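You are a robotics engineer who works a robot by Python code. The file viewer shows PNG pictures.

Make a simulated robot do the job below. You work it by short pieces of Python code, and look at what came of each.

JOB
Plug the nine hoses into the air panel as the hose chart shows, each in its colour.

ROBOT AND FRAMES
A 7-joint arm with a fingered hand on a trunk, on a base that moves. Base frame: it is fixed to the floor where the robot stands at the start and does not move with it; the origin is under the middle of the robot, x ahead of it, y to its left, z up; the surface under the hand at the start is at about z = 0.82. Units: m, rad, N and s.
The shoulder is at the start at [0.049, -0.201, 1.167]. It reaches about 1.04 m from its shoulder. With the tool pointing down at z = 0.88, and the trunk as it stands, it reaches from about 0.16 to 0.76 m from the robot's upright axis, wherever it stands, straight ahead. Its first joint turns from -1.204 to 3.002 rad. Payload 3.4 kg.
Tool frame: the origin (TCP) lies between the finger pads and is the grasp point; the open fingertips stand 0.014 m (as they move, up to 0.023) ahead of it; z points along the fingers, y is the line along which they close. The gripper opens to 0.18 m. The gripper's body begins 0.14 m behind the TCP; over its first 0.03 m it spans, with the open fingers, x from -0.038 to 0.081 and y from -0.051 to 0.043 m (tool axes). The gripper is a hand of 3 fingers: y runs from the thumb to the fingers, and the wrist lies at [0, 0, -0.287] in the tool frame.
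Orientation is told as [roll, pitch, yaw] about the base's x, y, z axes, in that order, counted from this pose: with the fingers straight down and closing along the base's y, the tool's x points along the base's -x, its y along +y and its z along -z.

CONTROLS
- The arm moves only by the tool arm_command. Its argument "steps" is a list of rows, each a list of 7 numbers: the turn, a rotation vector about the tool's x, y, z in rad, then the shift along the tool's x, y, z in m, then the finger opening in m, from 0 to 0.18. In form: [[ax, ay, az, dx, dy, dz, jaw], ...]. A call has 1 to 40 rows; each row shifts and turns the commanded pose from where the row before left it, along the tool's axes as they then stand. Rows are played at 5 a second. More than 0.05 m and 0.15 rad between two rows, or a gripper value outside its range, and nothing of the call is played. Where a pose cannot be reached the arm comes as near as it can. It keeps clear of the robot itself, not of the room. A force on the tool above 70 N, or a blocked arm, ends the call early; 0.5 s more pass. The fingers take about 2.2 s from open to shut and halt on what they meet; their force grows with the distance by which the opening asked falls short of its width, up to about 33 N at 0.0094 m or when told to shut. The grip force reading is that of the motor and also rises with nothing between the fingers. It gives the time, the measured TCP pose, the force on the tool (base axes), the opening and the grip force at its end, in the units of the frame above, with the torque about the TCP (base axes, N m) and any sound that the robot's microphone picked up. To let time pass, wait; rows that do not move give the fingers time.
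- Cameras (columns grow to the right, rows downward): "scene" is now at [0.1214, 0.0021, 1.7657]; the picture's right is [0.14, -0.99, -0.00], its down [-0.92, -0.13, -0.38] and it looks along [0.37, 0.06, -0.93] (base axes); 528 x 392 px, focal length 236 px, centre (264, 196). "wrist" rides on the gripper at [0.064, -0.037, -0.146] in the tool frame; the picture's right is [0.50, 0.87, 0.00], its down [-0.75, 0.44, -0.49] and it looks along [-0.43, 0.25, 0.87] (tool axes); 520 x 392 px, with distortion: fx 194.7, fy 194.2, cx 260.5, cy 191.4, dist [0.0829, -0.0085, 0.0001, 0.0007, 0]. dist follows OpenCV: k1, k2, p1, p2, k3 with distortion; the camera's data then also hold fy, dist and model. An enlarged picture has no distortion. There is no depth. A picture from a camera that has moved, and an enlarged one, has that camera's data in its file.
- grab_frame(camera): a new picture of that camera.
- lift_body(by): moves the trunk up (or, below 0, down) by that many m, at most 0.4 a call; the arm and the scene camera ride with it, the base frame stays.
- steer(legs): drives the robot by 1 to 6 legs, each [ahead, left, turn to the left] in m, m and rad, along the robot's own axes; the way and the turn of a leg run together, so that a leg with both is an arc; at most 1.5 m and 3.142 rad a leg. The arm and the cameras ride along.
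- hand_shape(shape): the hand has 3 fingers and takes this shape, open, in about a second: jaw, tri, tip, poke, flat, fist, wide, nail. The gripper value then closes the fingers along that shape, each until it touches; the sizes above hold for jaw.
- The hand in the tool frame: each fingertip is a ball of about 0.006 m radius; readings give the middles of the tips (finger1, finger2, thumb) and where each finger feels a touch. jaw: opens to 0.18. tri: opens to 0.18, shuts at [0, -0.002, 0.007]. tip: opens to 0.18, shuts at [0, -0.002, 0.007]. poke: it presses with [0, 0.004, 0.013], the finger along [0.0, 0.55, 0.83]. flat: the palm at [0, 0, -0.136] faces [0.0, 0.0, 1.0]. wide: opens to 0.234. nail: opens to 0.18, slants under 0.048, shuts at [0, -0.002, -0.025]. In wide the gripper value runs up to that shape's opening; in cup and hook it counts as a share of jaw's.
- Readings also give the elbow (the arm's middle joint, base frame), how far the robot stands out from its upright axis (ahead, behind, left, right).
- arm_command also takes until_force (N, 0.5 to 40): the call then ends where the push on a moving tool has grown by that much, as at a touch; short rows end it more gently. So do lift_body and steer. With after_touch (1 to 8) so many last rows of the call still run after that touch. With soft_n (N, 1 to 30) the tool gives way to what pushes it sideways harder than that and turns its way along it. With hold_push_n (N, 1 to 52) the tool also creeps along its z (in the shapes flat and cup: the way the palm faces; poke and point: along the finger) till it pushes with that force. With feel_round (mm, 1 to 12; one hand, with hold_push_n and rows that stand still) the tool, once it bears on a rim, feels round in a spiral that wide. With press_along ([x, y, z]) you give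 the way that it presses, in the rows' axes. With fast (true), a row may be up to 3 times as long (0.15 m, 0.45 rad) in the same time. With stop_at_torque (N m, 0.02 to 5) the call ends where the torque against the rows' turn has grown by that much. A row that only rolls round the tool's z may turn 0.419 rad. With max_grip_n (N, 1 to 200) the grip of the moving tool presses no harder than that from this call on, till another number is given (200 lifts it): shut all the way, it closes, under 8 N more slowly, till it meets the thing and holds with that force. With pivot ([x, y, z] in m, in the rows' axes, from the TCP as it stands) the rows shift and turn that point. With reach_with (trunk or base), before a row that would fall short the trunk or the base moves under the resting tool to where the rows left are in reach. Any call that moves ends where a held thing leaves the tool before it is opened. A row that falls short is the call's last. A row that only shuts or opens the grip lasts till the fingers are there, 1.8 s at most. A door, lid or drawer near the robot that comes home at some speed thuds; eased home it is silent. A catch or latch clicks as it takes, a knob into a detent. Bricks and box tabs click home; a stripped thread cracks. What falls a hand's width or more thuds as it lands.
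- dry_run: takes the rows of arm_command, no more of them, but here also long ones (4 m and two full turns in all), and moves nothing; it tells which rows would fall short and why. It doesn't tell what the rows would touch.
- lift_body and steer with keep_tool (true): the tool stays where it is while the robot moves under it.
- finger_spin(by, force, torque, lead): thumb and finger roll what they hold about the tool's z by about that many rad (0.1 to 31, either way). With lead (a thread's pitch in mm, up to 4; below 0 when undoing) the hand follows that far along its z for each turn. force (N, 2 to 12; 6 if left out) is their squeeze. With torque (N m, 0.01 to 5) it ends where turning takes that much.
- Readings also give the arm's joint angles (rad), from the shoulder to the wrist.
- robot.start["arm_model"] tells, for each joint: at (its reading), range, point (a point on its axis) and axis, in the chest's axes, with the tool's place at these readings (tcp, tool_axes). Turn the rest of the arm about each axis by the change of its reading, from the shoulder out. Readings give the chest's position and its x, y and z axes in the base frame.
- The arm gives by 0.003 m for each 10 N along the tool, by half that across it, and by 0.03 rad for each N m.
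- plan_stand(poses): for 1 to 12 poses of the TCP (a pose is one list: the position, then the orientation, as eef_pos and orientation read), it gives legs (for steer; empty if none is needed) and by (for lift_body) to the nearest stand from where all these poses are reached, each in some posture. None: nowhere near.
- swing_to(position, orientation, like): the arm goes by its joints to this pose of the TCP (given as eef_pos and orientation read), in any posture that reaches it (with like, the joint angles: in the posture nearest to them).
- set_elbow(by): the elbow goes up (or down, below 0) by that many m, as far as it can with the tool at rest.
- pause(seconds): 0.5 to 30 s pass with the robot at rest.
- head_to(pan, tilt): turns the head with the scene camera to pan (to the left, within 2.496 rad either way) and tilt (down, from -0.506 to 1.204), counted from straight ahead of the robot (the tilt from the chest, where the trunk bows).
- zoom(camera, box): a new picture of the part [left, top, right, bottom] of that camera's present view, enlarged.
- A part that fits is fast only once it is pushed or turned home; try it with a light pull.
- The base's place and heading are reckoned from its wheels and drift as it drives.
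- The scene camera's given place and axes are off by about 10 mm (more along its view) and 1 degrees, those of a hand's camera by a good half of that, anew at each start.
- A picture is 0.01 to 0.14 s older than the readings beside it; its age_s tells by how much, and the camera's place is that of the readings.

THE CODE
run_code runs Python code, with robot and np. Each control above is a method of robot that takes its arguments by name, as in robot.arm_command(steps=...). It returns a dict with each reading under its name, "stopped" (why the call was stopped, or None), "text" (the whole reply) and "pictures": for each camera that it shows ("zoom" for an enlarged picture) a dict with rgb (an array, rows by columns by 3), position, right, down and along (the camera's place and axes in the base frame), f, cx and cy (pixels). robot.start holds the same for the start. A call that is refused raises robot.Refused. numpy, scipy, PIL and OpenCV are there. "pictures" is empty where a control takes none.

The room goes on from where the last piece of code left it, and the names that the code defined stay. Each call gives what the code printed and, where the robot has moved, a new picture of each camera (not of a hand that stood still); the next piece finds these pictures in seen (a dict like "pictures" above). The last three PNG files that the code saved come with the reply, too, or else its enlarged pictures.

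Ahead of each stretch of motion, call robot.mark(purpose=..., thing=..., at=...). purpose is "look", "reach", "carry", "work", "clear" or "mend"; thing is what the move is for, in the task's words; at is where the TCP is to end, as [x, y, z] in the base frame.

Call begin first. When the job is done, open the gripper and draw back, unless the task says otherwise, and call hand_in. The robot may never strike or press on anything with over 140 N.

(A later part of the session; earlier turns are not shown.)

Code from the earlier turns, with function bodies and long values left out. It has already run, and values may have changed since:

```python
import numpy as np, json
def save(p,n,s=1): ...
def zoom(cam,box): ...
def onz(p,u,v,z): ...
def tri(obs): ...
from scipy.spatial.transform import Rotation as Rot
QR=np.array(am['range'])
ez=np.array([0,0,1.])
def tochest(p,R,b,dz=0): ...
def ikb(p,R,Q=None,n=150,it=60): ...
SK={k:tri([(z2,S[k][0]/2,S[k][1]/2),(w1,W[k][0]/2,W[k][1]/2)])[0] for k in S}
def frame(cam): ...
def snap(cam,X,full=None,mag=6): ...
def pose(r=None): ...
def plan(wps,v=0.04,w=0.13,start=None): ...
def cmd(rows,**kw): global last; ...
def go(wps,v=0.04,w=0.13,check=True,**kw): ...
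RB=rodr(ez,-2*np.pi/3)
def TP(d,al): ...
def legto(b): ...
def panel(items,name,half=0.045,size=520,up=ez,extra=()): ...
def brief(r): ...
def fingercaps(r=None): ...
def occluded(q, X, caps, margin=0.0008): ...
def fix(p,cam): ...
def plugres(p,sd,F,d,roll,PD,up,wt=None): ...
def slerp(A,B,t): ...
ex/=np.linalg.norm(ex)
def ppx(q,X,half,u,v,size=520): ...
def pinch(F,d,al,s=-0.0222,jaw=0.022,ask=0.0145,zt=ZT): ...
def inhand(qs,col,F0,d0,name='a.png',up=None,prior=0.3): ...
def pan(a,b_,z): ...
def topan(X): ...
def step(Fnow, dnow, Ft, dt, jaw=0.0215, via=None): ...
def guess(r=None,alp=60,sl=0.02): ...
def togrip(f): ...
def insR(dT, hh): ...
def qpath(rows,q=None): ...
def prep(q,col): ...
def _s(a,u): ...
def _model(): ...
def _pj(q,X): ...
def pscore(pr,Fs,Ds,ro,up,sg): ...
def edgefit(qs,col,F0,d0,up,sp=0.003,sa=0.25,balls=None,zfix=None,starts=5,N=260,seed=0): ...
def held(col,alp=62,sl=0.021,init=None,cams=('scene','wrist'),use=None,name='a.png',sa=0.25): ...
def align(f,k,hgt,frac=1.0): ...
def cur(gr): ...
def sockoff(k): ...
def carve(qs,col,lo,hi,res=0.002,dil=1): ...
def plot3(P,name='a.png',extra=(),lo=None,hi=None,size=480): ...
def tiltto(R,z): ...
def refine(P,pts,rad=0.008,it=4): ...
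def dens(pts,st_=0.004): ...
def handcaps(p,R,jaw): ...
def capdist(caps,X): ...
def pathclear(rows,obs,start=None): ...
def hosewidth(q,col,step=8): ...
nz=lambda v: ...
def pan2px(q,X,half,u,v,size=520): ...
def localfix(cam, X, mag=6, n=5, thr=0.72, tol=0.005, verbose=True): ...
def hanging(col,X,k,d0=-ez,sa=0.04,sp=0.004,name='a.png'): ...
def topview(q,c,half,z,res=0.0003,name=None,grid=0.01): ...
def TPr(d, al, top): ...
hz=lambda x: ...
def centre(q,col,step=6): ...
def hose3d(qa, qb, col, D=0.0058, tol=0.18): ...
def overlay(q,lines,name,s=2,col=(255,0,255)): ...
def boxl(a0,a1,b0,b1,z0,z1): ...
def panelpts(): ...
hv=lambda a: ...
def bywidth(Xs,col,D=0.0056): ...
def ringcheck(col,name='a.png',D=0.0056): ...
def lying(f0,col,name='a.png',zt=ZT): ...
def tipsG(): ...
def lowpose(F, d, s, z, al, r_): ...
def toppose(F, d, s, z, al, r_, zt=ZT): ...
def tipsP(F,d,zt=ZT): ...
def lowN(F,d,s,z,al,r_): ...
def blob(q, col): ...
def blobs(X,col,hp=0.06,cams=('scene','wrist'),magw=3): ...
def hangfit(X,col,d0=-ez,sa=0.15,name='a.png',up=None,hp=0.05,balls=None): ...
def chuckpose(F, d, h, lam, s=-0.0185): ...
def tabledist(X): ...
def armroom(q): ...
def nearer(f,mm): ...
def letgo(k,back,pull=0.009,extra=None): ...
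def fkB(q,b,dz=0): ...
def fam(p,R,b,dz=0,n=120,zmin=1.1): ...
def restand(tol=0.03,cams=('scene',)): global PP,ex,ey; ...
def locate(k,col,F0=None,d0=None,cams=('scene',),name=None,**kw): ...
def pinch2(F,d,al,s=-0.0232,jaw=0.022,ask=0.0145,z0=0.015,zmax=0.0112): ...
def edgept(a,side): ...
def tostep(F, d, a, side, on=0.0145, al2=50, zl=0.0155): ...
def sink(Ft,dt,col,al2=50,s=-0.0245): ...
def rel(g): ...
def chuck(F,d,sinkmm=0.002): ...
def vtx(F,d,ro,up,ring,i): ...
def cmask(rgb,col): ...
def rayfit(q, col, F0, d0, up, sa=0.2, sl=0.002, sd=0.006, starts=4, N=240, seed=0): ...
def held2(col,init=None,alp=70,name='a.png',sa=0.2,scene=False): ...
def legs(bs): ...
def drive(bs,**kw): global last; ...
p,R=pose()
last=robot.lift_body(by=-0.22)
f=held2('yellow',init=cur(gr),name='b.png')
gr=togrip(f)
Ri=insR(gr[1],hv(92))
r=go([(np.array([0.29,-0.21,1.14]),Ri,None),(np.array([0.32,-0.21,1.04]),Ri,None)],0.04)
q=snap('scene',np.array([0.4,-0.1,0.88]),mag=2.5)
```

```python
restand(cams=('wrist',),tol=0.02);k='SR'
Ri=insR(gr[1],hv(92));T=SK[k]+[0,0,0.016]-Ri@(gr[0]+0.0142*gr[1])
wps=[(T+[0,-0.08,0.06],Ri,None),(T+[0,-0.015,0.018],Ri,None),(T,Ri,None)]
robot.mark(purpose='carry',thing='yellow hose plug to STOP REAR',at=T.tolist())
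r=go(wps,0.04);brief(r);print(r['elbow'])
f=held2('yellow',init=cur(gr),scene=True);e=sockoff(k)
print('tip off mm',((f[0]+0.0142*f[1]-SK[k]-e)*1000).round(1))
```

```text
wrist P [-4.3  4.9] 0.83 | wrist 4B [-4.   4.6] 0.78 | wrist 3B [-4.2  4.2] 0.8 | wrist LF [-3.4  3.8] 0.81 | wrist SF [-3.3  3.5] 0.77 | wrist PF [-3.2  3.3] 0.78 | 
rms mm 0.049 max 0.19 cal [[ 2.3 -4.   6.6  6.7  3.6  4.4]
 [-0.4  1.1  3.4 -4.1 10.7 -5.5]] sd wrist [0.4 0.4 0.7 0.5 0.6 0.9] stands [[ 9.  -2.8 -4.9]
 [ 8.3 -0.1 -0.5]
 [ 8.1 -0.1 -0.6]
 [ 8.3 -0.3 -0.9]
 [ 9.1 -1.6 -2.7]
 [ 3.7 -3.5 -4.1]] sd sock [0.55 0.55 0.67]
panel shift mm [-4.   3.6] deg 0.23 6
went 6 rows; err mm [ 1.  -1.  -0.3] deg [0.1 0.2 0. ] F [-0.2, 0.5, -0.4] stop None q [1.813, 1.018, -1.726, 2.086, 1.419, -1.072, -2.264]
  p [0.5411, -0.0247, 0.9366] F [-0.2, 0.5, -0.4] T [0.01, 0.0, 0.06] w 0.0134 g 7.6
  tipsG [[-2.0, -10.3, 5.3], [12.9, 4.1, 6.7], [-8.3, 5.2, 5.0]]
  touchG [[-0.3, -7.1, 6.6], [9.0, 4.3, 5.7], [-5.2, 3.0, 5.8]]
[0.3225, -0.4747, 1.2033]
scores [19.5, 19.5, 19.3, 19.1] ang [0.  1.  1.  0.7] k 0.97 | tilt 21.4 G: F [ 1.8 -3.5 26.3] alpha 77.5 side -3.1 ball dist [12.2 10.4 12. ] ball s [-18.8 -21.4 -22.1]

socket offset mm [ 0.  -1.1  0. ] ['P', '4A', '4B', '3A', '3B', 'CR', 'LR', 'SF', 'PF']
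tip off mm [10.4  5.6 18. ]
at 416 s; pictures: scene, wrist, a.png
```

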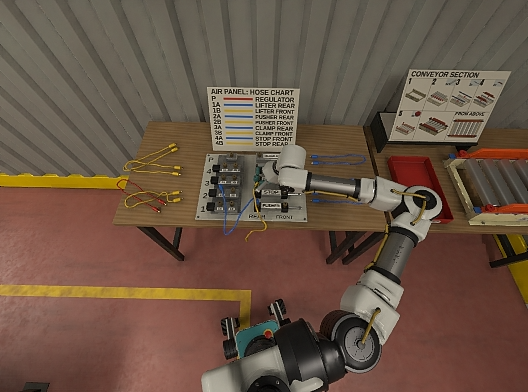

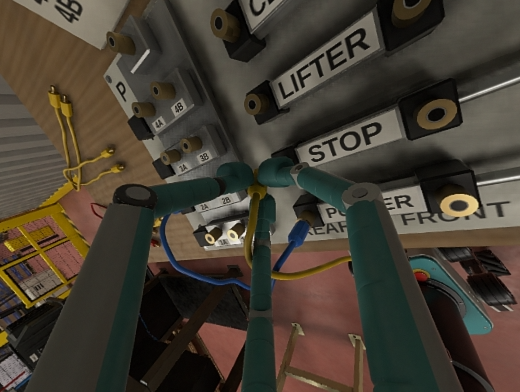

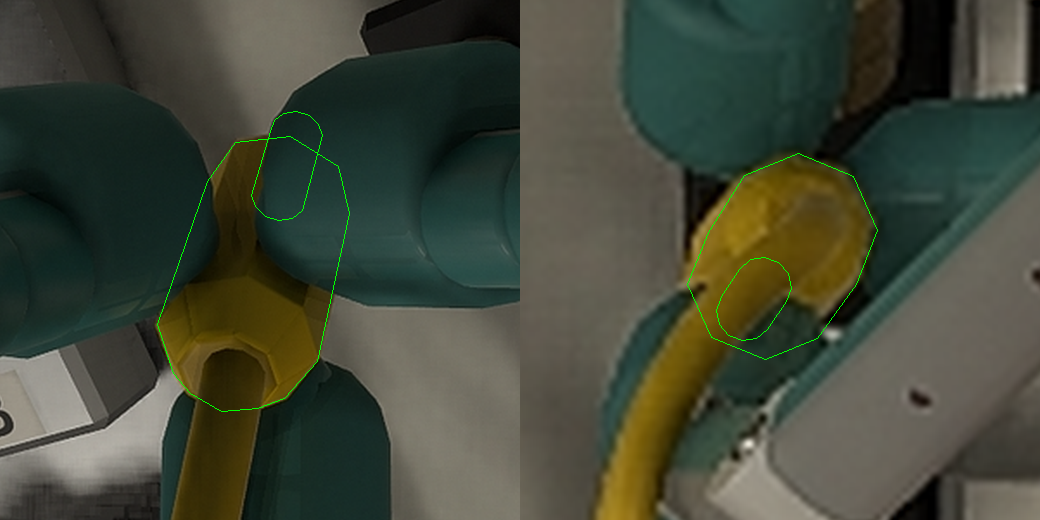

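```python
def heard(r): return [l for l in r['text'].split('\n') if l.startswith('heard')]
def aim(k,col,f,n=3):
    e=np.zeros(3)
    for i in range(n):
        T,R2,gr=align(f,k,0.006);T=T+e
        r=go([(T,R2,None)],v=0.012,w=0.1,check=False)
        f=held2(col,init=cur(gr),name='b.png',sa=0.12);e=sockoff(k);off=f[0]+0.0142*f[1]-SK[k]-e;tilt=np.degrees(np.arccos(-f[1][2]));print('tip off mm',(off*1000).round(1))
        if tilt<5 and np.linalg.norm(off[:2])<0.004: break
    T,R2,gr=align(f,k,-0.010);T=T+e;p,R=pose()
    r=go([(np.r_[T[:2],p[2]-0.002],R2,None),(T,R2,None)],v=0.002,until_force=4.0,check=False);brief(r)
    f=held2(col,init=cur(gr),sa=0.12,scene=True);off=f[0]+0.0142*f[1]-SK[k]-e;print('tip off mm',(off*1000).round(1))
    return f,off,e
def push(k,col,f,e,force=18.0):
    p,R=pose();gr=togrip(f);top=f[0]-0.018*f[1];lat=np.clip(0.6*(SK[k]+e-top)*[1,1,0],-0.002,0.002);dz=f[0][2]-SK[k][2]
    r=go([(p+lat-[0,0,0.002],R,None),(p+lat-[0,0,dz+0.008],R,None)],v=0.002,until_force=force,check=False);brief(r)
    print('went down mm',round((p-pose()[0])[2]*1000,1),'of',round(dz*1000,1));return r
r=cmd([[0,0,0,0,0,0,0.0]],max_grip_n=15);brief(r)
f=held2('yellow',init=f[:2],name=None)
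robot.mark(purpose='work',thing='yellow hose plug into STOP REAR',at=(SK[k]+[0,0,0.025]).tolist())
f,off,e=aim(k,'yellow',f)
if off[2]<-0.003 and np.linalg.norm(off[:2])<0.003: r=push(k,'yellow',f,e)
```

```text
p [0.5411, -0.0244, 0.9365] F [-0.3, 0.0, 0.7] T [0.03, -0.05, 0.02] w 0.0129 g 10.7
  tipsG [[-3.1, -8.2, 5.4], [14.5, 1.9, 7.5], [-8.3, 5.2, 5.0]]
  > mean force: [0.45, -0.42, -0.01]
  touchG [[-0.3, -5.4, 7.6], [9.8, 1.7, 6.2], [-4.5, 3.5, 6.4]]
scores [20.3, 20.1, 20.0, 19.7] ang [0.  0.2 0.1 0.1] k 0.973 | tilt 24.0 G: F [ 1.8 -2.5 26.4] alpha 79.5 side -5.0 ball dist [11.5 11.  12.6] ball s [-19.1 -20.4 -21.5]
went 5 rows; err mm [-1.1  1.1  0.3] deg [-0.3  0.1  0.1] F [-0.6, -0.2, -0.6] stop None q [1.888, 0.75, -1.728, 1.656, 1.869, -1.403, -2.459]
scores [8.7, 8.5, 8.4, 7.8] ang [0.  0.2 0.1 1. ] k 0.973 | tilt 4.0 G: F [ 0.7 -8.3 26.1] alpha 75.2 side -5.5 ball dist [13.4 12.1 11.2] ball s [-21.3 -23.4 -22. ]

socket offset mm [-0.8  0.   0. ] ['4A', '4B', '3A', '3B', 'LR', 'PF']
tip off mm [ 1.3 -5.5  5.8]
went 1 rows; err mm [ 0.9 -2.8 -1.2] deg [ 3.9  0.9 -0. ] F [-0.8, 0.7, 0.2] stop stopped in row 1: the held thing left the tool; the commanded pose is now the measured one q [1.885, 0.75, -1.726, 1.655, 1.868, -1.405, -2.459]
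scores [-0.0, -0.0, -0.0, -0.0] ang [0. 0. 0. 0.] k 0.96 | tilt 4.0 G: F [-0.1 -8.7 24.1] alpha 75.2 side -5.5 ball dist [11.4  8.2  3.9] ball s [-15.5 -18.4 -19.1]

socket offset mm [-0.6 -0.7  0. ] ['4A', '4B', '3A', '3B', 'LR', 'PF']
tip off mm [ 2.3 -5.5  7.1]
went 1 rows; err mm [-1.3 -0.1 -0.8] deg [ 0.3 -0.1 -0. ] F [1.1, -0.2, 0.3] stop None q [1.866, 0.782, -1.702, 1.667, 1.887, -1.367, -2.482]
scores [-0.0, -0.0, -0.0, -0.0] ang [0. 0. 0. 0.] k 0.959 | tilt 0.3 G: F [-1.  -9.1 21.9] alpha 75.2 side -5.4 ball dist [12.   7.5  4. ] ball s [-15.  -17.3 -18.4]

socket offset mm [-0.1 -2.2  0. ] ['4A', '4B', '3A', '3B', 'LR', 'PF']
tip off mm [-0.8  0.2  7.4]
went 9 rows; err mm [1.  0.1 0.3] deg [-0.2  0.2  0. ] F [-0.2, 0.2, -0.4] stop None q [1.836, 0.792, -1.705, 1.681, 1.861, -1.335, -2.487]
  p [0.5419, -0.0181, 0.9085] F [-0.2, 0.2, -0.4] T [0.0, 0.03, -0.05] w 0.0001 g 15.8
  tipsG [[-10.3, -3.6, 7.5], [-0.7, -10.9, 4.1], [1.0, -1.0, 6.2]]
scores [0.2, 0.2, 0.2, 0.2] ang [0.  0.1 0.1 0.3] k 0.976 | tilt 11.6 G: F [ -6.5 -12.7  19.8] alpha 68.4 side -14.7 ball dist [8.4 4.5 6.6] ball s [-13.3 -16.2 -18.3]
tip off mm [ 9.4 -5.  -8.5]
at 433 s; pictures: scene, wrist, b.png, a.png
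```

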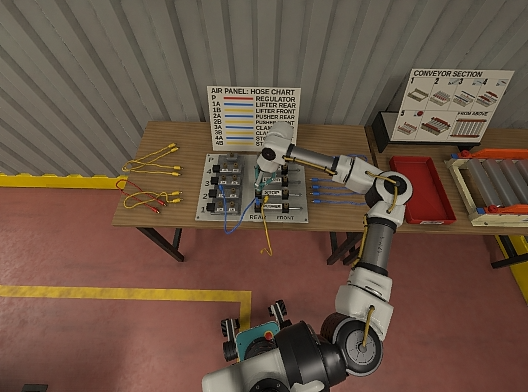

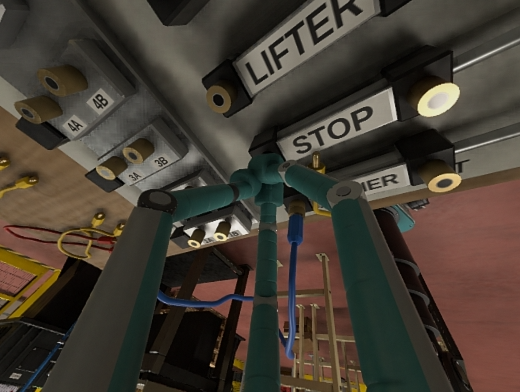

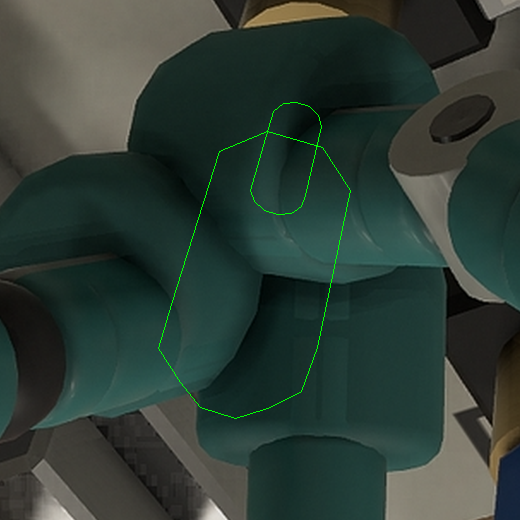

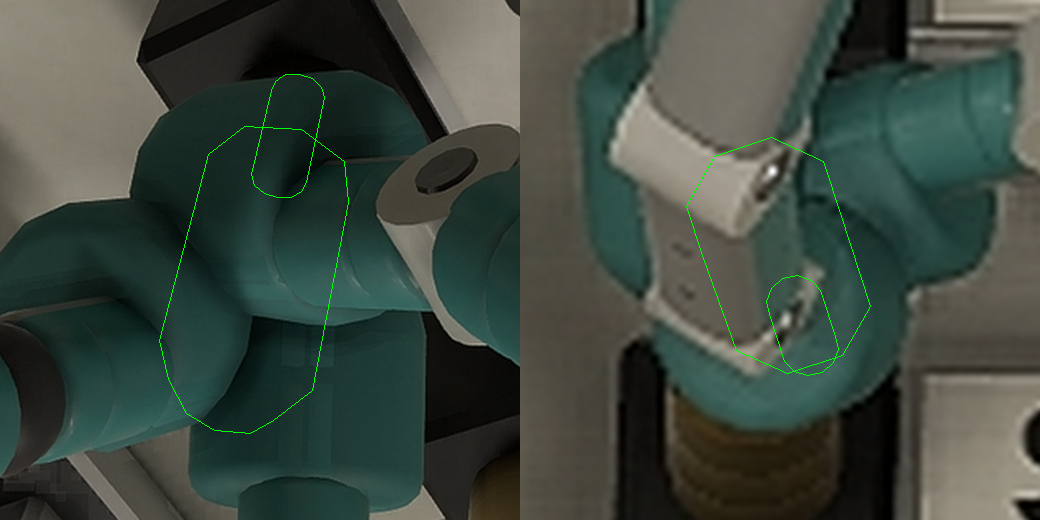

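```python
q=snap('scene',np.array([0.47,-0.06,0.85]),mag=5);save(q,'a.png',2)
z=zoom('wrist',[250,120,400,233]);save(z,'b.png',2)
print(last['text'])
```

```text
clock: 431.3
eef_pos: [0.5419, -0.0181, 0.9085]
orientation: [-0.052, -0.271, 2.151]
contact_force: [-0.2, 0.2, -0.4]
wrist_torque: [0.0, 0.03, -0.05]
gripper_width: 0.0001
grasp_force: 15.8
shape: jaw
fingertips: [[0.0083, -0.0071, 0.0075], [0.0098, 0.0049, 0.0041], [0.0004, 0.0014, 0.0062]]
joint angles: [1.836, 0.792, -1.705, 1.681, 1.861, -1.335, -2.487]
elbow: [0.3621, -0.3935, 1.207]
joints allow a turn about the tool's z of: [5.76, -0.524]
trunk travel left (down, up): [-0.271, 0.271]
robot x, y, heading: [-0.1178, -0.0974, 0.374]
stands out: [0.714, 0.285, 0.271, 0.534]
chest position: [-0.0857, -0.0904, 1.1646]
chest axes: [[0.9254, 0.3647, -0.1035], [-0.3662, 0.9305, 0.0044], [0.0979, 0.0338, 0.9946]]
head pan, tilt: [-0.302, 1.052]
at 436 s; pictures: a.png, b.png
```

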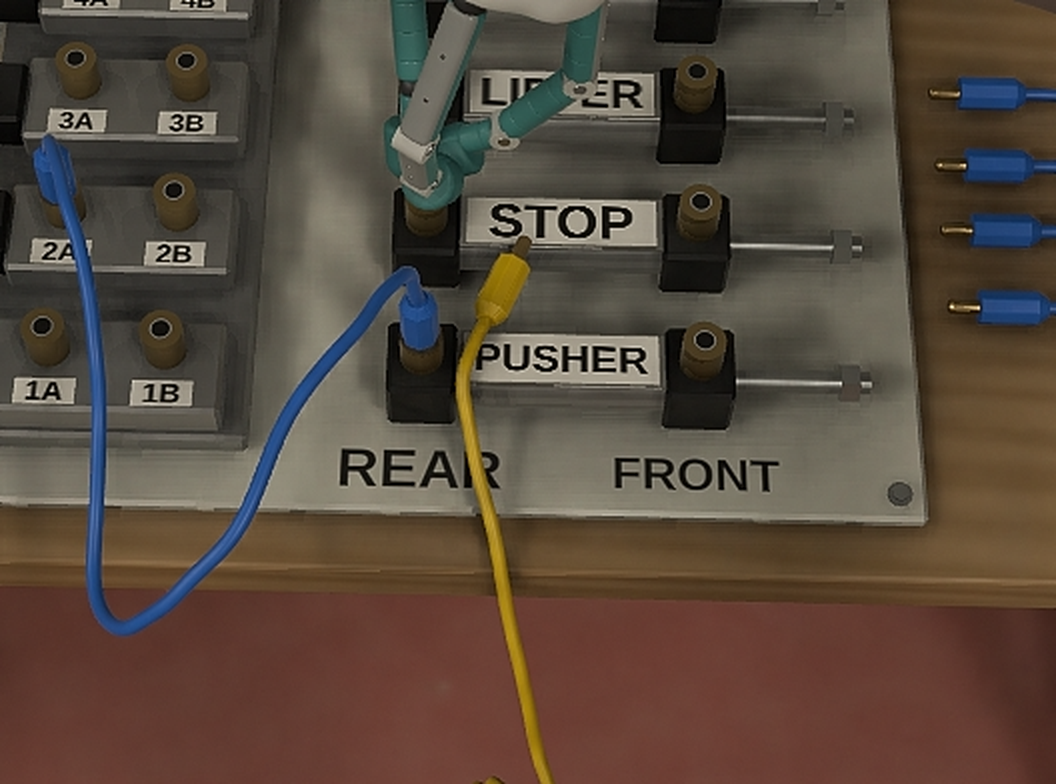

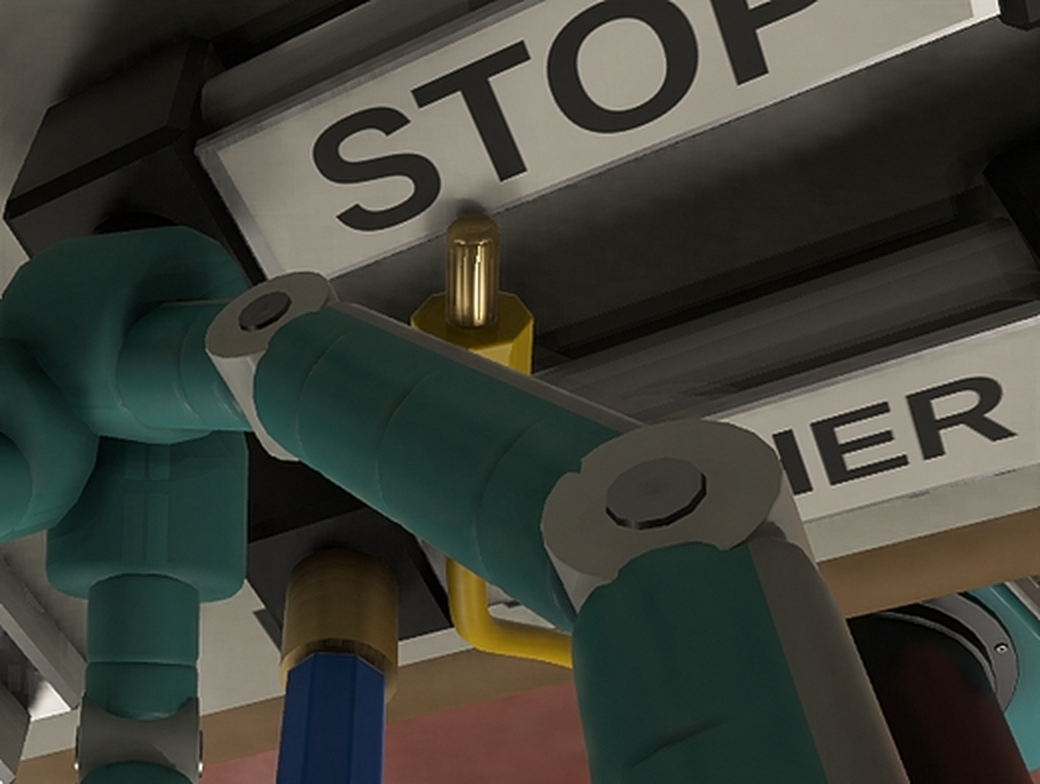

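```python
q=fix(snap('scene',np.array([0.36,-0.08,0.55]),mag=6),'scene');save(q,'b.png',2)
u,v,_=blob(q,'yellow');Xh=onz(q,u,v,0.48);print(u,v,Xh)
p,R=pose();Rh=TP(hv(180),np.radians(-28))
wps=[(p+[0,-0.01,0.05],R,0.03),(np.array([0.44,-0.12,1.02]),TP(hv(240),np.radians(-15)),0.045),(np.array([0.27,-0.15,0.93]),TP(hv(205),np.radians(-15)),0.045),(np.array([0.24,-0.11,0.72]),Rh,0.045),(np.array([0.255,Xh[1],0.55]),Rh,0.045)]
rows=plan(wps,0.045,0.14);Q=qpath(rows);print(Q[::3].round(2),Q[-1].round(2),np.min([armroom(q[:7]) for q in Q],0));print(robot.dry_run(steps=rows)['text'])
```

```text
213.91202979962722 180.42645877011597 [ 0.3855571  -0.04888213  0.48      ]
[[ 1.86  0.79 -1.69  1.66  1.89 -1.37 -2.5   0.  ]
 [ 1.99  0.93 -1.69  1.86  1.87 -1.4  -2.2   0.  ]
 [ 2.14  1.17 -1.7   2.28  1.79 -1.45 -1.65  0.  ]
 [ 2.97  0.9  -2.57  2.51  2.03 -1.05 -1.24  0.05]
 [ 2.97 -0.4  -2.57  2.51  2.86 -0.1  -1.43  0.11]
 [ 2.87 -0.4  -2.57  2.51  2.86 -0.12 -0.85  0.14]
 [ 2.74 -0.4  -2.57  2.51  2.86 -0.01 -0.75  0.22]
 [ 2.58 -0.4  -2.57  2.47  2.86  0.13 -0.72  0.3 ]] [ 2.58 -0.4  -2.57  2.47  2.86  0.13 -0.72  0.3 ] [0.322 0.239 0.152]
would fall short: row 9, 10, 11, 12, 13, 14, 15, 16, 17, 18, 19, 20, 21, 22 (row 9: joint 4 at its end (1 is at the shoulder); short by 0.014 m and 0.035 rad; another posture of the arm reaches the last pose; with reach_with the robot looks for a place from which the rows are in reach)
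fingertips at the last pose, as now bent (base frame): [[0.255, -0.059, 0.543], [0.246, -0.05, 0.542], [0.257, -0.048, 0.546]]
at 439 s; pictures: scene, wrist, b.png
```

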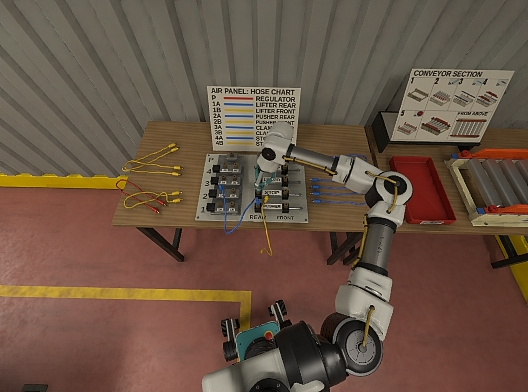

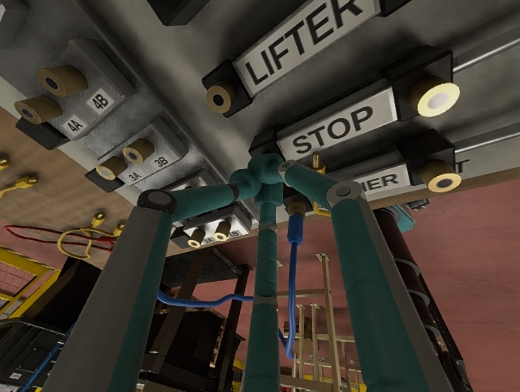

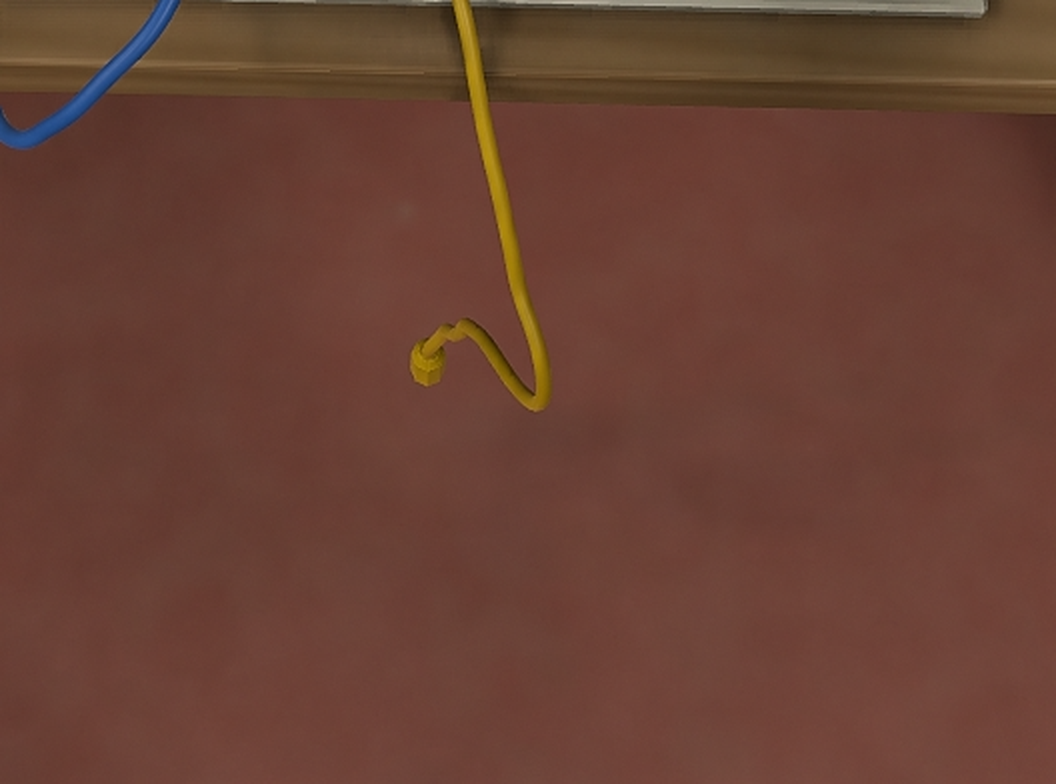

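```python
robot.mark(purpose='mend',thing='yellow hose, its hanging plug',at=[0.25,-0.02,0.55])
p,R=pose()
r=go([(p+[0,-0.01,0.05],R,0.03),(np.array([0.50,-0.10,1.04]),TP(hv(235),np.radians(-15)),0.045)],0.04,0.14)
drive([[-0.26,-0.11,0.35]])
Rh=TP(hv(160),np.radians(-28))
wps=[(np.array([0.20,-0.11,0.98]),TP(hv(200),np.radians(-12)),None),(np.array([0.19,-0.05,0.75]),TP(hv(170),np.radians(-22)),None),(np.array([0.26,-0.01,0.55]),Rh,None)]
rows=plan(wps,0.045,0.14);Q=qpath(rows);print(Q[::3].round(2),Q[-1].round(2),np.min([armroom(q[:7]) for q in Q],0))
r=go(wps,0.045,0.14);print(r['elbow'])
save(frame('wrist'),'a.png',2);save(snap('scene',np.array([0.36,-0.06,0.6]),mag=5),'b.png',2)
```

```text
went 7 rows; err mm [ 2.  -1.2  1.1] deg [-0.3  0.1  0.1] F [-0.4, 1.1, -0.1] stop None q [2.147, 1.047, -1.719, 2.08, 1.787, -1.45, -1.642]
base [-0.2587, -0.1129, 0.354] None tcp [0.3616, -0.13, 1.0403] g 0.0 0.0446
[[ 2.18  1.08 -1.73  2.23  1.78 -1.46 -1.4   0.  ]
 [ 2.4   0.97 -1.98  2.51  1.78 -1.34 -0.72  0.01]
 [ 2.65  0.41 -2.57  2.51  1.61 -0.76 -0.18  0.03]
 [ 2.14  0.31 -2.57  2.49  0.94 -1.05  0.64  0.  ]
 [ 1.8   0.2  -2.57  2.2   0.83 -1.16  0.8   0.  ]
 [ 1.53  0.12 -2.57  1.79  0.81 -1.12  0.76  0.  ]] [ 1.53  0.12 -2.57  1.79  0.81 -1.12  0.76  0.  ] [0.239 0.173 0.136]
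DRY would fall short: row 4, 5, 6, 7, 8, 9, 10, 11, 12, 13, 14 (row 4: joint 4 at its end (1 is at the shoulder); short by 0.017 m and 0.07 rad; another posture of the arm reaches the last pose; with reach_with the robot looks for a place from which the rows are in reach)
fingertips at the last pose, as now bent (base frame): [[0.239, -0.001, 0.529], [0.283, 0.009, 0.55], [0.266, -0.038, 0.55]]
Traceback (most recent call last):
  File "code210", line 9, in <module>
    r=go(wps,0.045,0.14);print(r['elbow'])
  File "code13", line 39, in go
    if not dryok(d): print('DRY',d['text']);raise RuntimeError('dry run')
                                            ^^^^^^^^^^^^^^^^^^^^^^^^^^^^^
RuntimeError: dry run
at 443 s; pictures: scene, wrist
```

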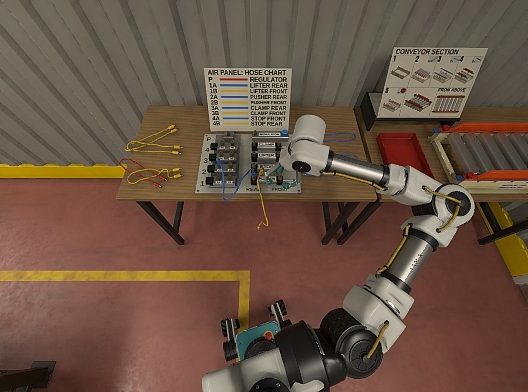

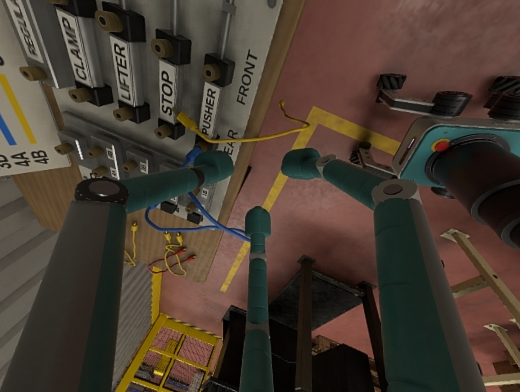

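```python
qs_=fix(snap('scene',np.array([0.37,-0.03,0.75]),mag=3.5),'scene');qw=fix(zoom('wrist',[165,50,325,170]),'wrist');qw2=fix(zoom('wrist',[120,130,290,258]),'wrist')
Py=carve([qs_,qw],'yellow',(0.2,-0.2,0.4),(0.56,0.05,0.92),res=0.003,dil=2);Pb=carve([qs_,qw2],'blue',(0.2,-0.08,0.8),(0.58,0.2,1.1),res=0.003,dil=2)
print(len(Py),len(Pb));plot3(np.vstack([Py,Pb]),lo=(0.15,-0.25,0.42),hi=(0.6,0.2,1.05),size=520)
save(qw,'b.png',2)
```

```text
7860 4580
at 443 s; pictures: a.png, b.png
```

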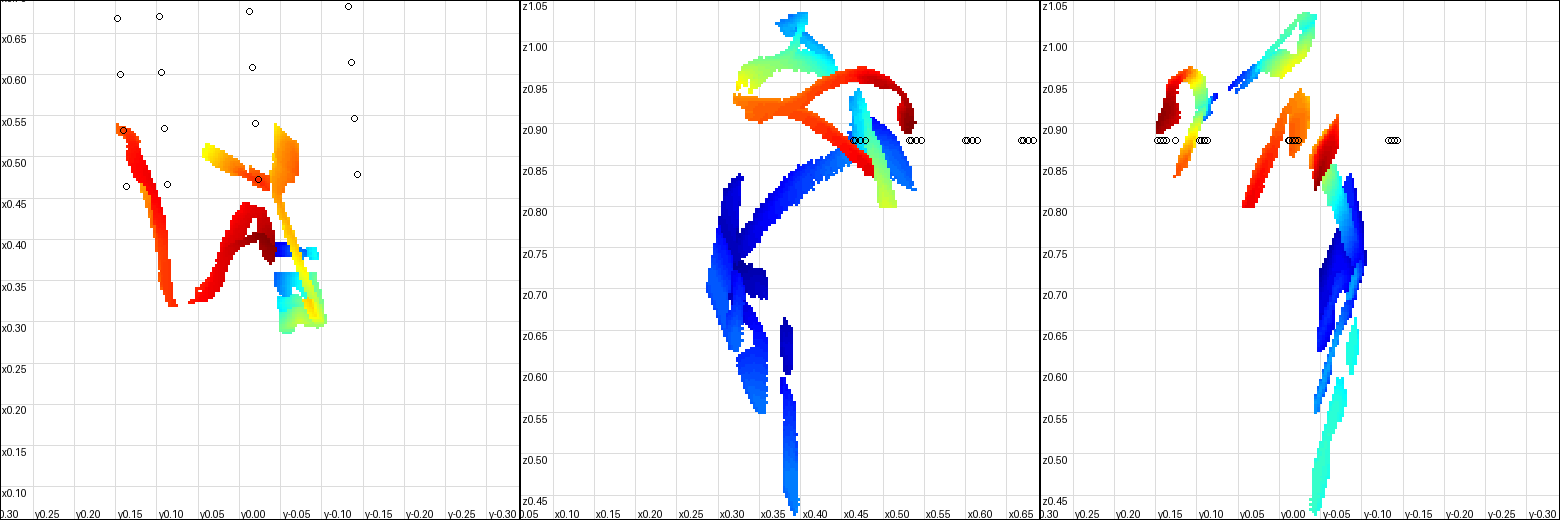

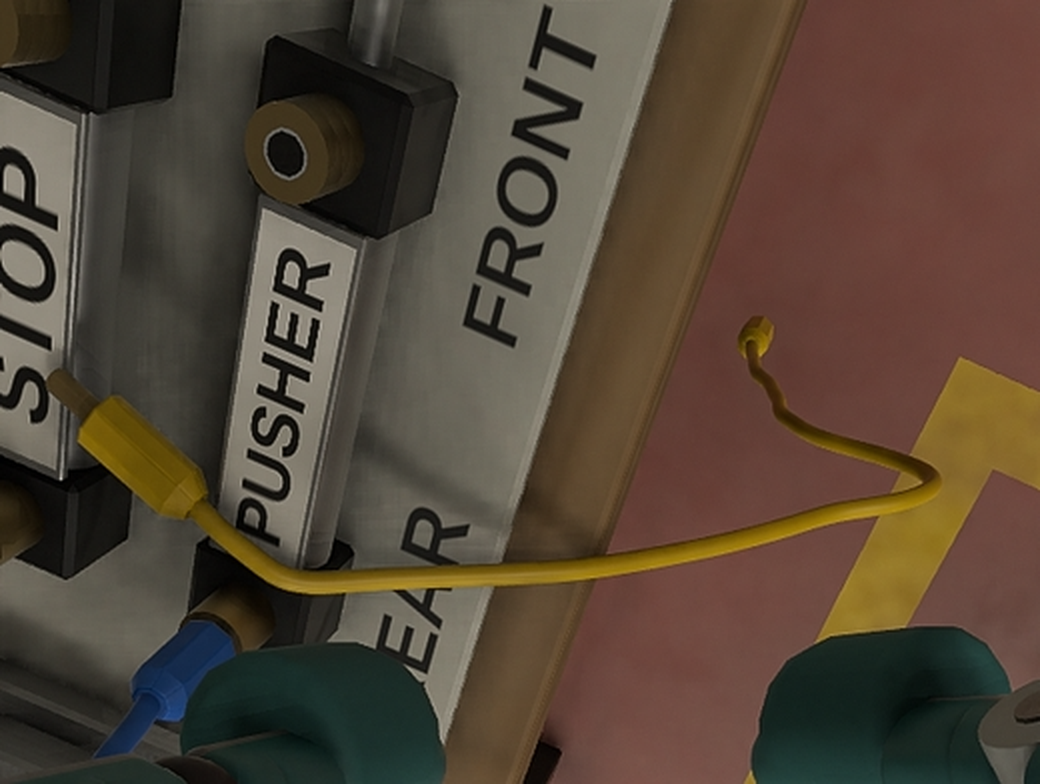

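```python
Rh=TP(hv(155),np.radians(-28))
wps=[(np.array([0.24,-0.04,0.97]),TP(hv(195),np.radians(0)),None),(np.array([0.215,0.02,0.77]),TP(hv(165),np.radians(-10)),None),(np.array([0.285,0.0,0.54]),Rh,None)]
rows=plan(wps,0.045,0.14);Q=qpath(rows);print(Q[::3].round(2),Q[-1].round(2),np.min([armroom(q[:7]) for q in Q],0))
r=go(wps,0.045,0.14);print(r['elbow'])
C,e_,qs=blobs(np.array([0.385,-0.047,0.485]),'yellow',hp=0.04);print(C,e_)
save(qs[1],'a.png',2);save(qs[0],'b.png',2)
```

```text
[[ 2.16  1.01 -1.73  2.12  1.8  -1.47 -1.45  0.  ]
 [ 2.16  0.83 -1.77  2.2   1.86 -1.47 -0.88  0.  ]
 [ 2.09  0.67 -1.86  2.22  1.78 -1.38 -0.4   0.  ]
 [ 1.9   0.49 -2.05  2.22  1.4  -1.25  0.15  0.  ]
 [ 1.7   0.35 -2.21  2.09  1.07 -1.25  0.48  0.  ]
 [ 1.48  0.23 -2.34  1.79  0.87 -1.24  0.6   0.  ]] [ 1.41  0.19 -2.38  1.65  0.83 -1.21  0.62  0.  ] [0.206 0.149 0.115]
went 17 rows; err mm [-2.1  0.6 -2.1] deg [ 0.  -0.  -0.1] F [0.1, 0.4, -0.3] stop None q [1.281, 0.271, -2.204, 1.644, 0.726, -1.335, 0.511]
[0.2042, -0.2377, 1.0056]
[ 0.38035799 -0.0339957   0.4954192 ] 0.03265535356735162
at 447 s; pictures: scene, wrist, a.png, b.png
```

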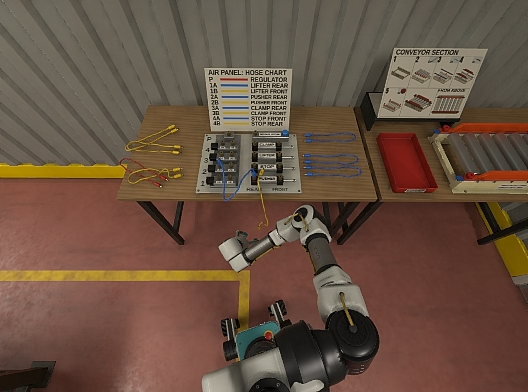

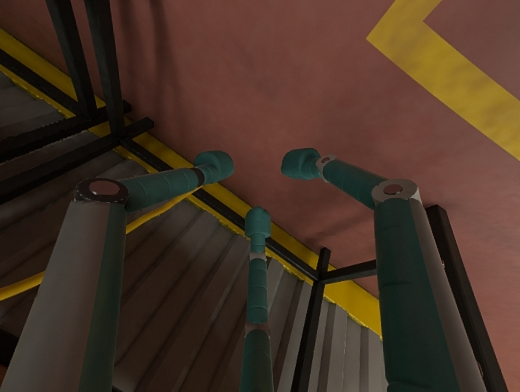

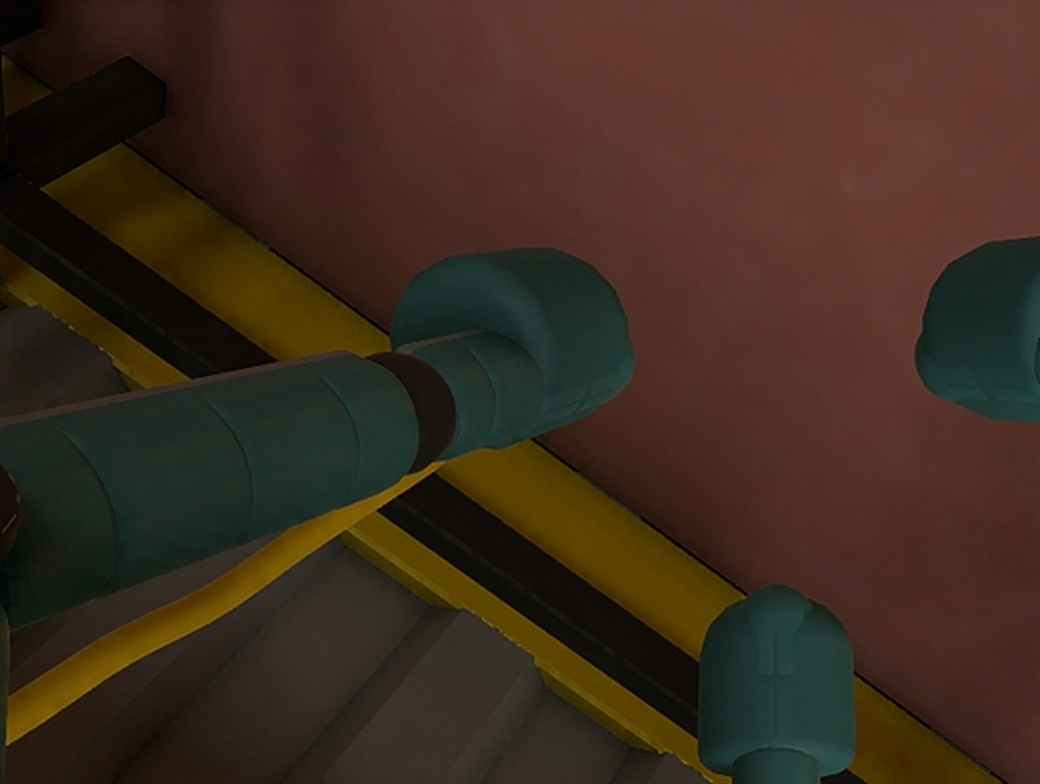

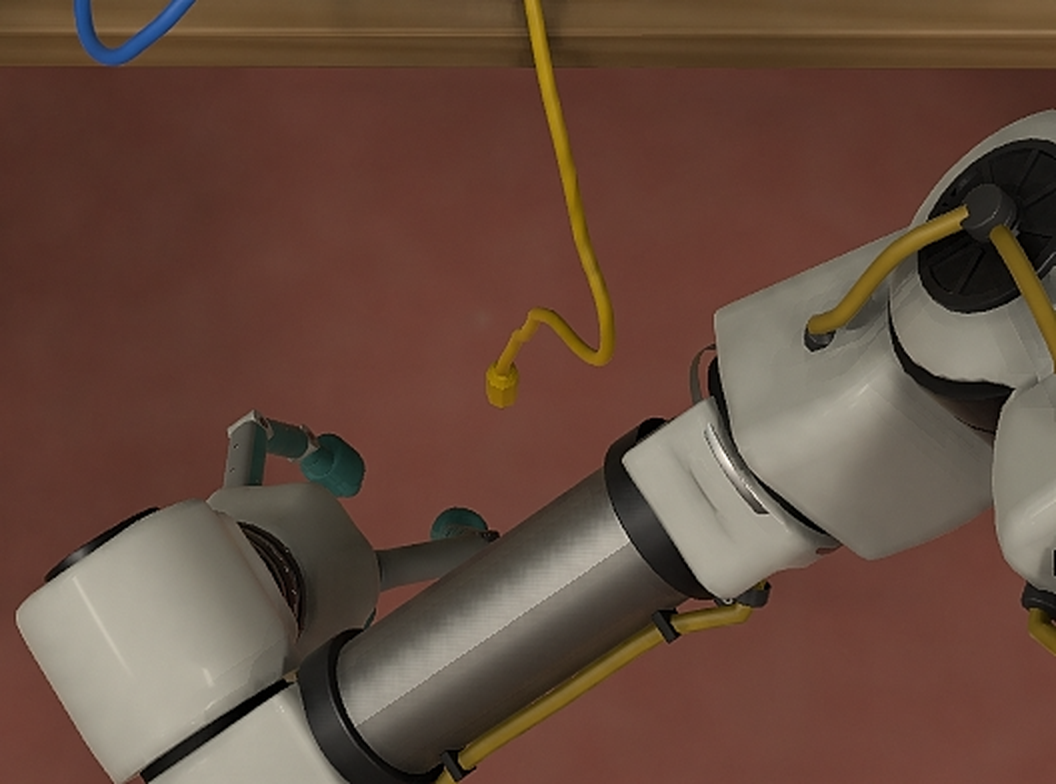

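```python
C,e_=tri([(qw,756/2,336/2),(qs[0],502/2,387/2)]);print(C,e_)
d=-ez;F=C+0.0135*d;h=hv(157)
pc,Rc=chuckpose(F,d,h,24);pre=pc+0.02*h+[0,0,0.012]
robot.mark(purpose='reach',thing='yellow hose plug, hanging',at=pc.tolist())
r=go([(pre,Rc,0.045)],v=0.025);print(r['elbow'],armroom(r['joint angles']))
qn=fix(snap('wrist',C,mag=4),'wrist');qs_=fix(snap('scene',C,mag=6),'scene')
panel([(q,[(F,d,0.)],C) for q in (qn,qs_)],'a.png',half=0.045,up=-ex)
```

```text
[ 0.38745581 -0.04897187  0.46943785] [np.float64(0.0006895165943305492), np.float64(0.0006895165943305931)]
went 5 rows; err mm [ 2.  -1.4  2.9] deg [-0.2 -0.1 -0.1] F [-0.4, 0.6, -0.7] stop None q [1.227, 0.363, -2.147, 1.414, 0.74, -1.086, 0.246]
[0.203, -0.2757, 0.9922] [0.176, 0.065, 0.048]
at 448 s; pictures: scene, wrist, a.png
```

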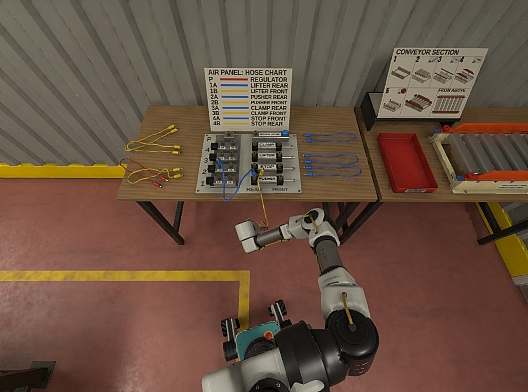

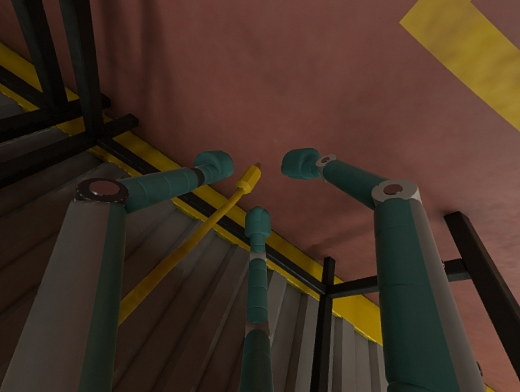

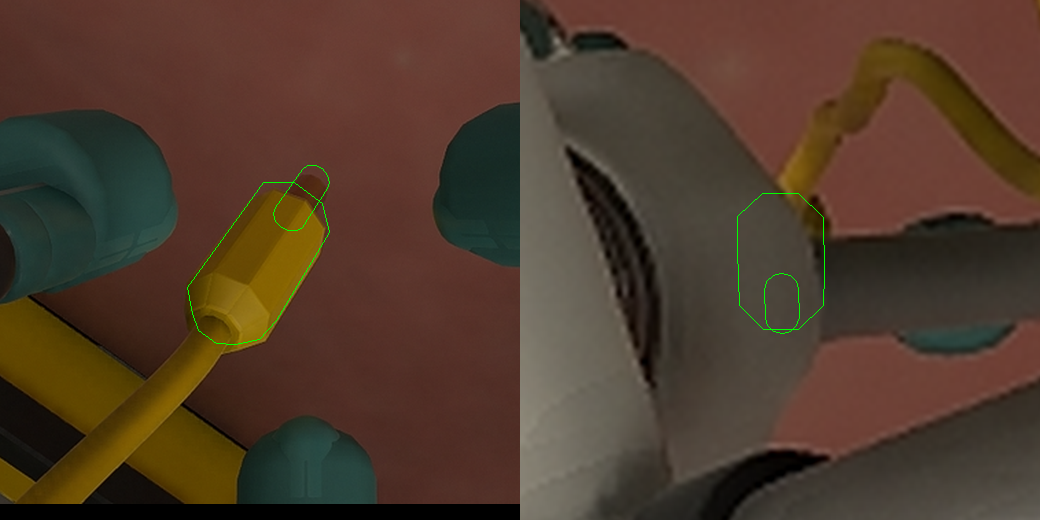

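```python
def freefit(col,F,d,name='b.png',sa=0.1,sl=0.003,sd=0.005):
    p,R=pose();up=-(R@RB.T)[:,1];q=fix(snap('wrist',F-0.012*d,mag=4.5),'wrist');c=q['position']
    f=rayfit(q,col,c+(F-c)/0.975,d,up,sa=sa,sl=sl,sd=sd,starts=3);G=c+0.975*(f[0]-c)
    print('F',G.round(4),'d',f[1].round(2),'moved',((G-F)*1000).round(1))
    if name: panel([(q,[f],f[0]-0.012*f[1])],name,half=0.03,up=up)
    return G,f[1],f[2]
def inring(g):
    p,R=pose();RG=R@RB.T;a_=RG.T@(g[0]-p);dG=RG.T@g[1];sx=(0.007-a_[2])/dG[2];o=(a_+sx*dG)[:2];print('axis in tip plane',(o*1000).round(1),'s',round(sx*1000,1),dG.round(2));return o,sx
def touches(r=None):
    r=r or last;l=[l for l in r['text'].split('\n') if l.startswith('touch')]
    return 0 if not l else sum(t is not None for t in eval(l[0][6:].replace('-,','None,').replace('-]','None]')))
def grab(col,f,h,lam=24,s=-0.017,grip=8):
    for i in range(3):
        pc,Rc=chuckpose(f[0],f[1],h,lam,s)
        r=go([(pc,Rc,0.030)],v=0.01,check=False)
        g=freefit(col,f[0],f[1],sa=0.05,sl=0.002,sd=0.002);f=(0.5*(g[0]+f[0])+0.5*np.cross(np.cross(pose()[1][:,2],g[0]-f[0]),pose()[1][:,2]),nz(f[1]+g[1]),g[2]);o,sx=inring(f)
        if np.linalg.norm(o-[0,0.001])<0.003 and abs(sx-s)<0.003: break
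    else: return None
    r=cmd([[0,0,0,0,0,0,0.0]],max_grip_n=grip);brief(r)
    return held2(col,init=f[:2])
f=freefit('yellow',F,d,name=None)
f=grab('yellow',f,h)
```

```text
scores [46.8, 46.7, 46.7] ang [0.  0.  0.1] F [ 0.3866 -0.0486  0.4596] d [ 0.01  0.02 -1.  ] moved [-0.9  0.4  3.7]
went 3 rows; err mm [ 1.1 -0.1  0.5] deg [0.1 0.1 0. ] F [-1.2, 0.5, -0.1] stop None q [1.204, 0.358, -2.147, 1.347, 0.726, -1.037, 0.229]
scores [44.3, 44.3, 44.3] ang [0. 0. 0.] F [ 0.3869 -0.0494  0.4603] d [ 0.02  0.01 -1.  ] moved [ 0.3 -0.8  0.6]
axis in tip plane [-0.9  0.2] s -16.8 [ 0.   -0.4   0.91]
  p [0.3841, -0.048, 0.4831] F [0.7, -0.7, -0.6] T [-0.01, 0.01, 0.03] w 0.0135 g 8.4
  tipsG [[0.3, -11.3, 7.3], [10.2, 6.2, 7.2], [-10.8, 6.0, 6.0]]
  > mean force: [0.02, -0.01, -0.15]
  touchG [[1.4, -7.0, 7.9], [8.2, 4.0, 7.3], [-6.8, 3.1, 5.8]]
scores [29.7, 29.7, 29.4, 29.4] ang [0.  0.1 0.1 0.1] k 0.975 | tilt 11.7 G: F [ 0.7 -3.9 23.7] alpha 77.4 side -0.5 ball dist [10.8 11.2 13. ] ball s [-14.4 -18.4 -19.3]
at 451 s; pictures: scene, wrist, b.png, a.png
```

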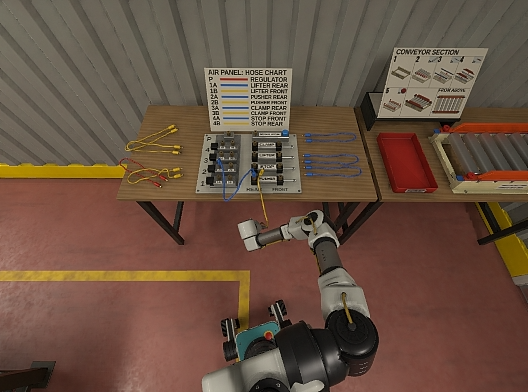

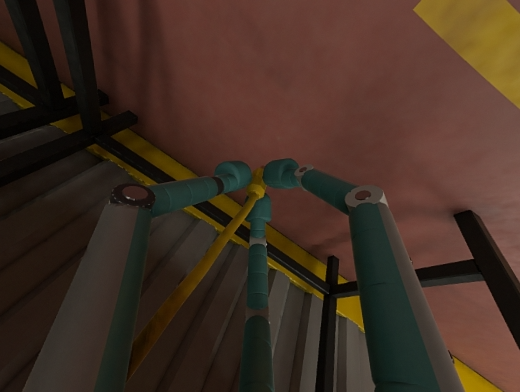

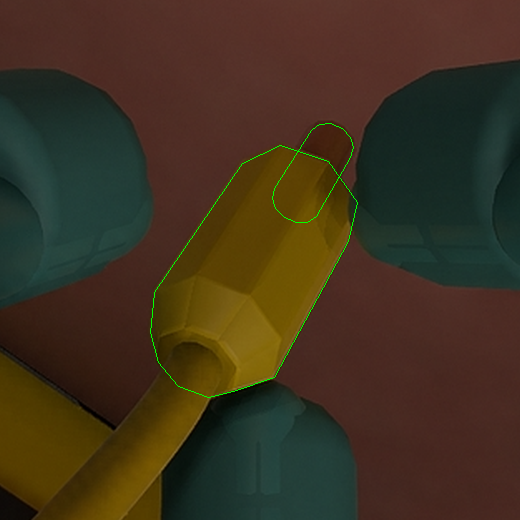

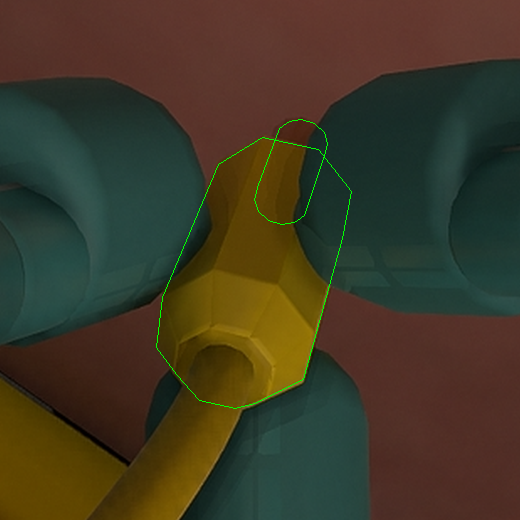

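```python
gr=togrip(f)
def sim(wps,b,q,v=0.045,w=0.14,dz=0,pr=True):
    p,R,_=fkB(q,b,dz);rows=plan(wps,v,w,start=(p,R));out=[]
    for r_ in rows:
        p=p+R@np.array(r_[3:6]);R=R@Rot.from_rotvec(r_[:3]).as_matrix();Q,e=ikb(*tochest(p,R,b,dz),Q=q[None].copy(),it=12);q=Q[0];out.append(np.r_[q,e[0],fkB(q,b,dz)[2][3][2]])
    out=np.array(out)
    if pr: print(len(rows),'rows; end',out[-1].round(2),'min margins',np.minimum(out[:,:7]-QR[:,0],QR[:,1]-out[:,:7]).min(0).round(2),'err',out[:,7].max().round(3),'elbow',out[:,8].min().round(2))
    return q
A=lambda *a:np.array(a,float);D2=np.radians
b0=last['robot x, y, heading'];q_=np.array(last['joint angles'])
w1=[(A(0.30,-0.065,0.62),TP(hv(150),D2(-18)),None),(A(0.25,-0.08,0.88),TP(hv(125),D2(-6)),None),(A(0.29,-0.06,1.10),TP(hv(95),D2(-3)),None)]
q_=sim(w1,b0,q_);b1=[-0.12,-0.11,0.35];print(fkB(q_,b1)[0])
w2=[(A(0.455,-0.02,1.22),TP(hv(85),D2(5)),None),(A(0.44,-0.02,1.335),TP(hv(80),D2(8)),None),(A(0.30,-0.03,1.32),TP(hv(78),D2(0)),None)]
q_=sim(w2,b1,q_)
Ri=insR(gr[1],hv(255));T=SK['SR']+[0,0,0.014]-Ri@(gr[0]+0.0142*gr[1])
w3=[(A(0.30,-0.04,1.09),Ri,None),(A(0.48,-0.06,1.05),Ri,None),(T+[0.0,-0.01,0.05],Ri,None),(T,Ri,None)]
q_=sim(w3,b1,q_)
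```

```text
15 rows; end [ 2.06  0.69 -1.47  1.88  1.97 -1.86  1.    0.    1.29] min margins [0.91 0.83 0.44 0.26 0.89 0.15 2.01] err 0.0 elbow 1.01
[ 0.42892828 -0.05916939  1.10003284]
12 rows; end [ 2.56  0.5  -1.48  1.62  2.44 -1.98  1.38  0.    1.44] min margins [0.41 0.86 1.06 0.73 0.42 0.   1.62] err 0.0 elbow 1.3
17 rows; end [ 1.95  0.39 -1.89  1.42  1.85 -1.63  1.05  0.    1.26] min margins [0.45 0.79 0.68 0.46 0.44 0.1  1.44] err 0.0 elbow 1.26
at 451 s; pictures: none, as the robot has not moved
```

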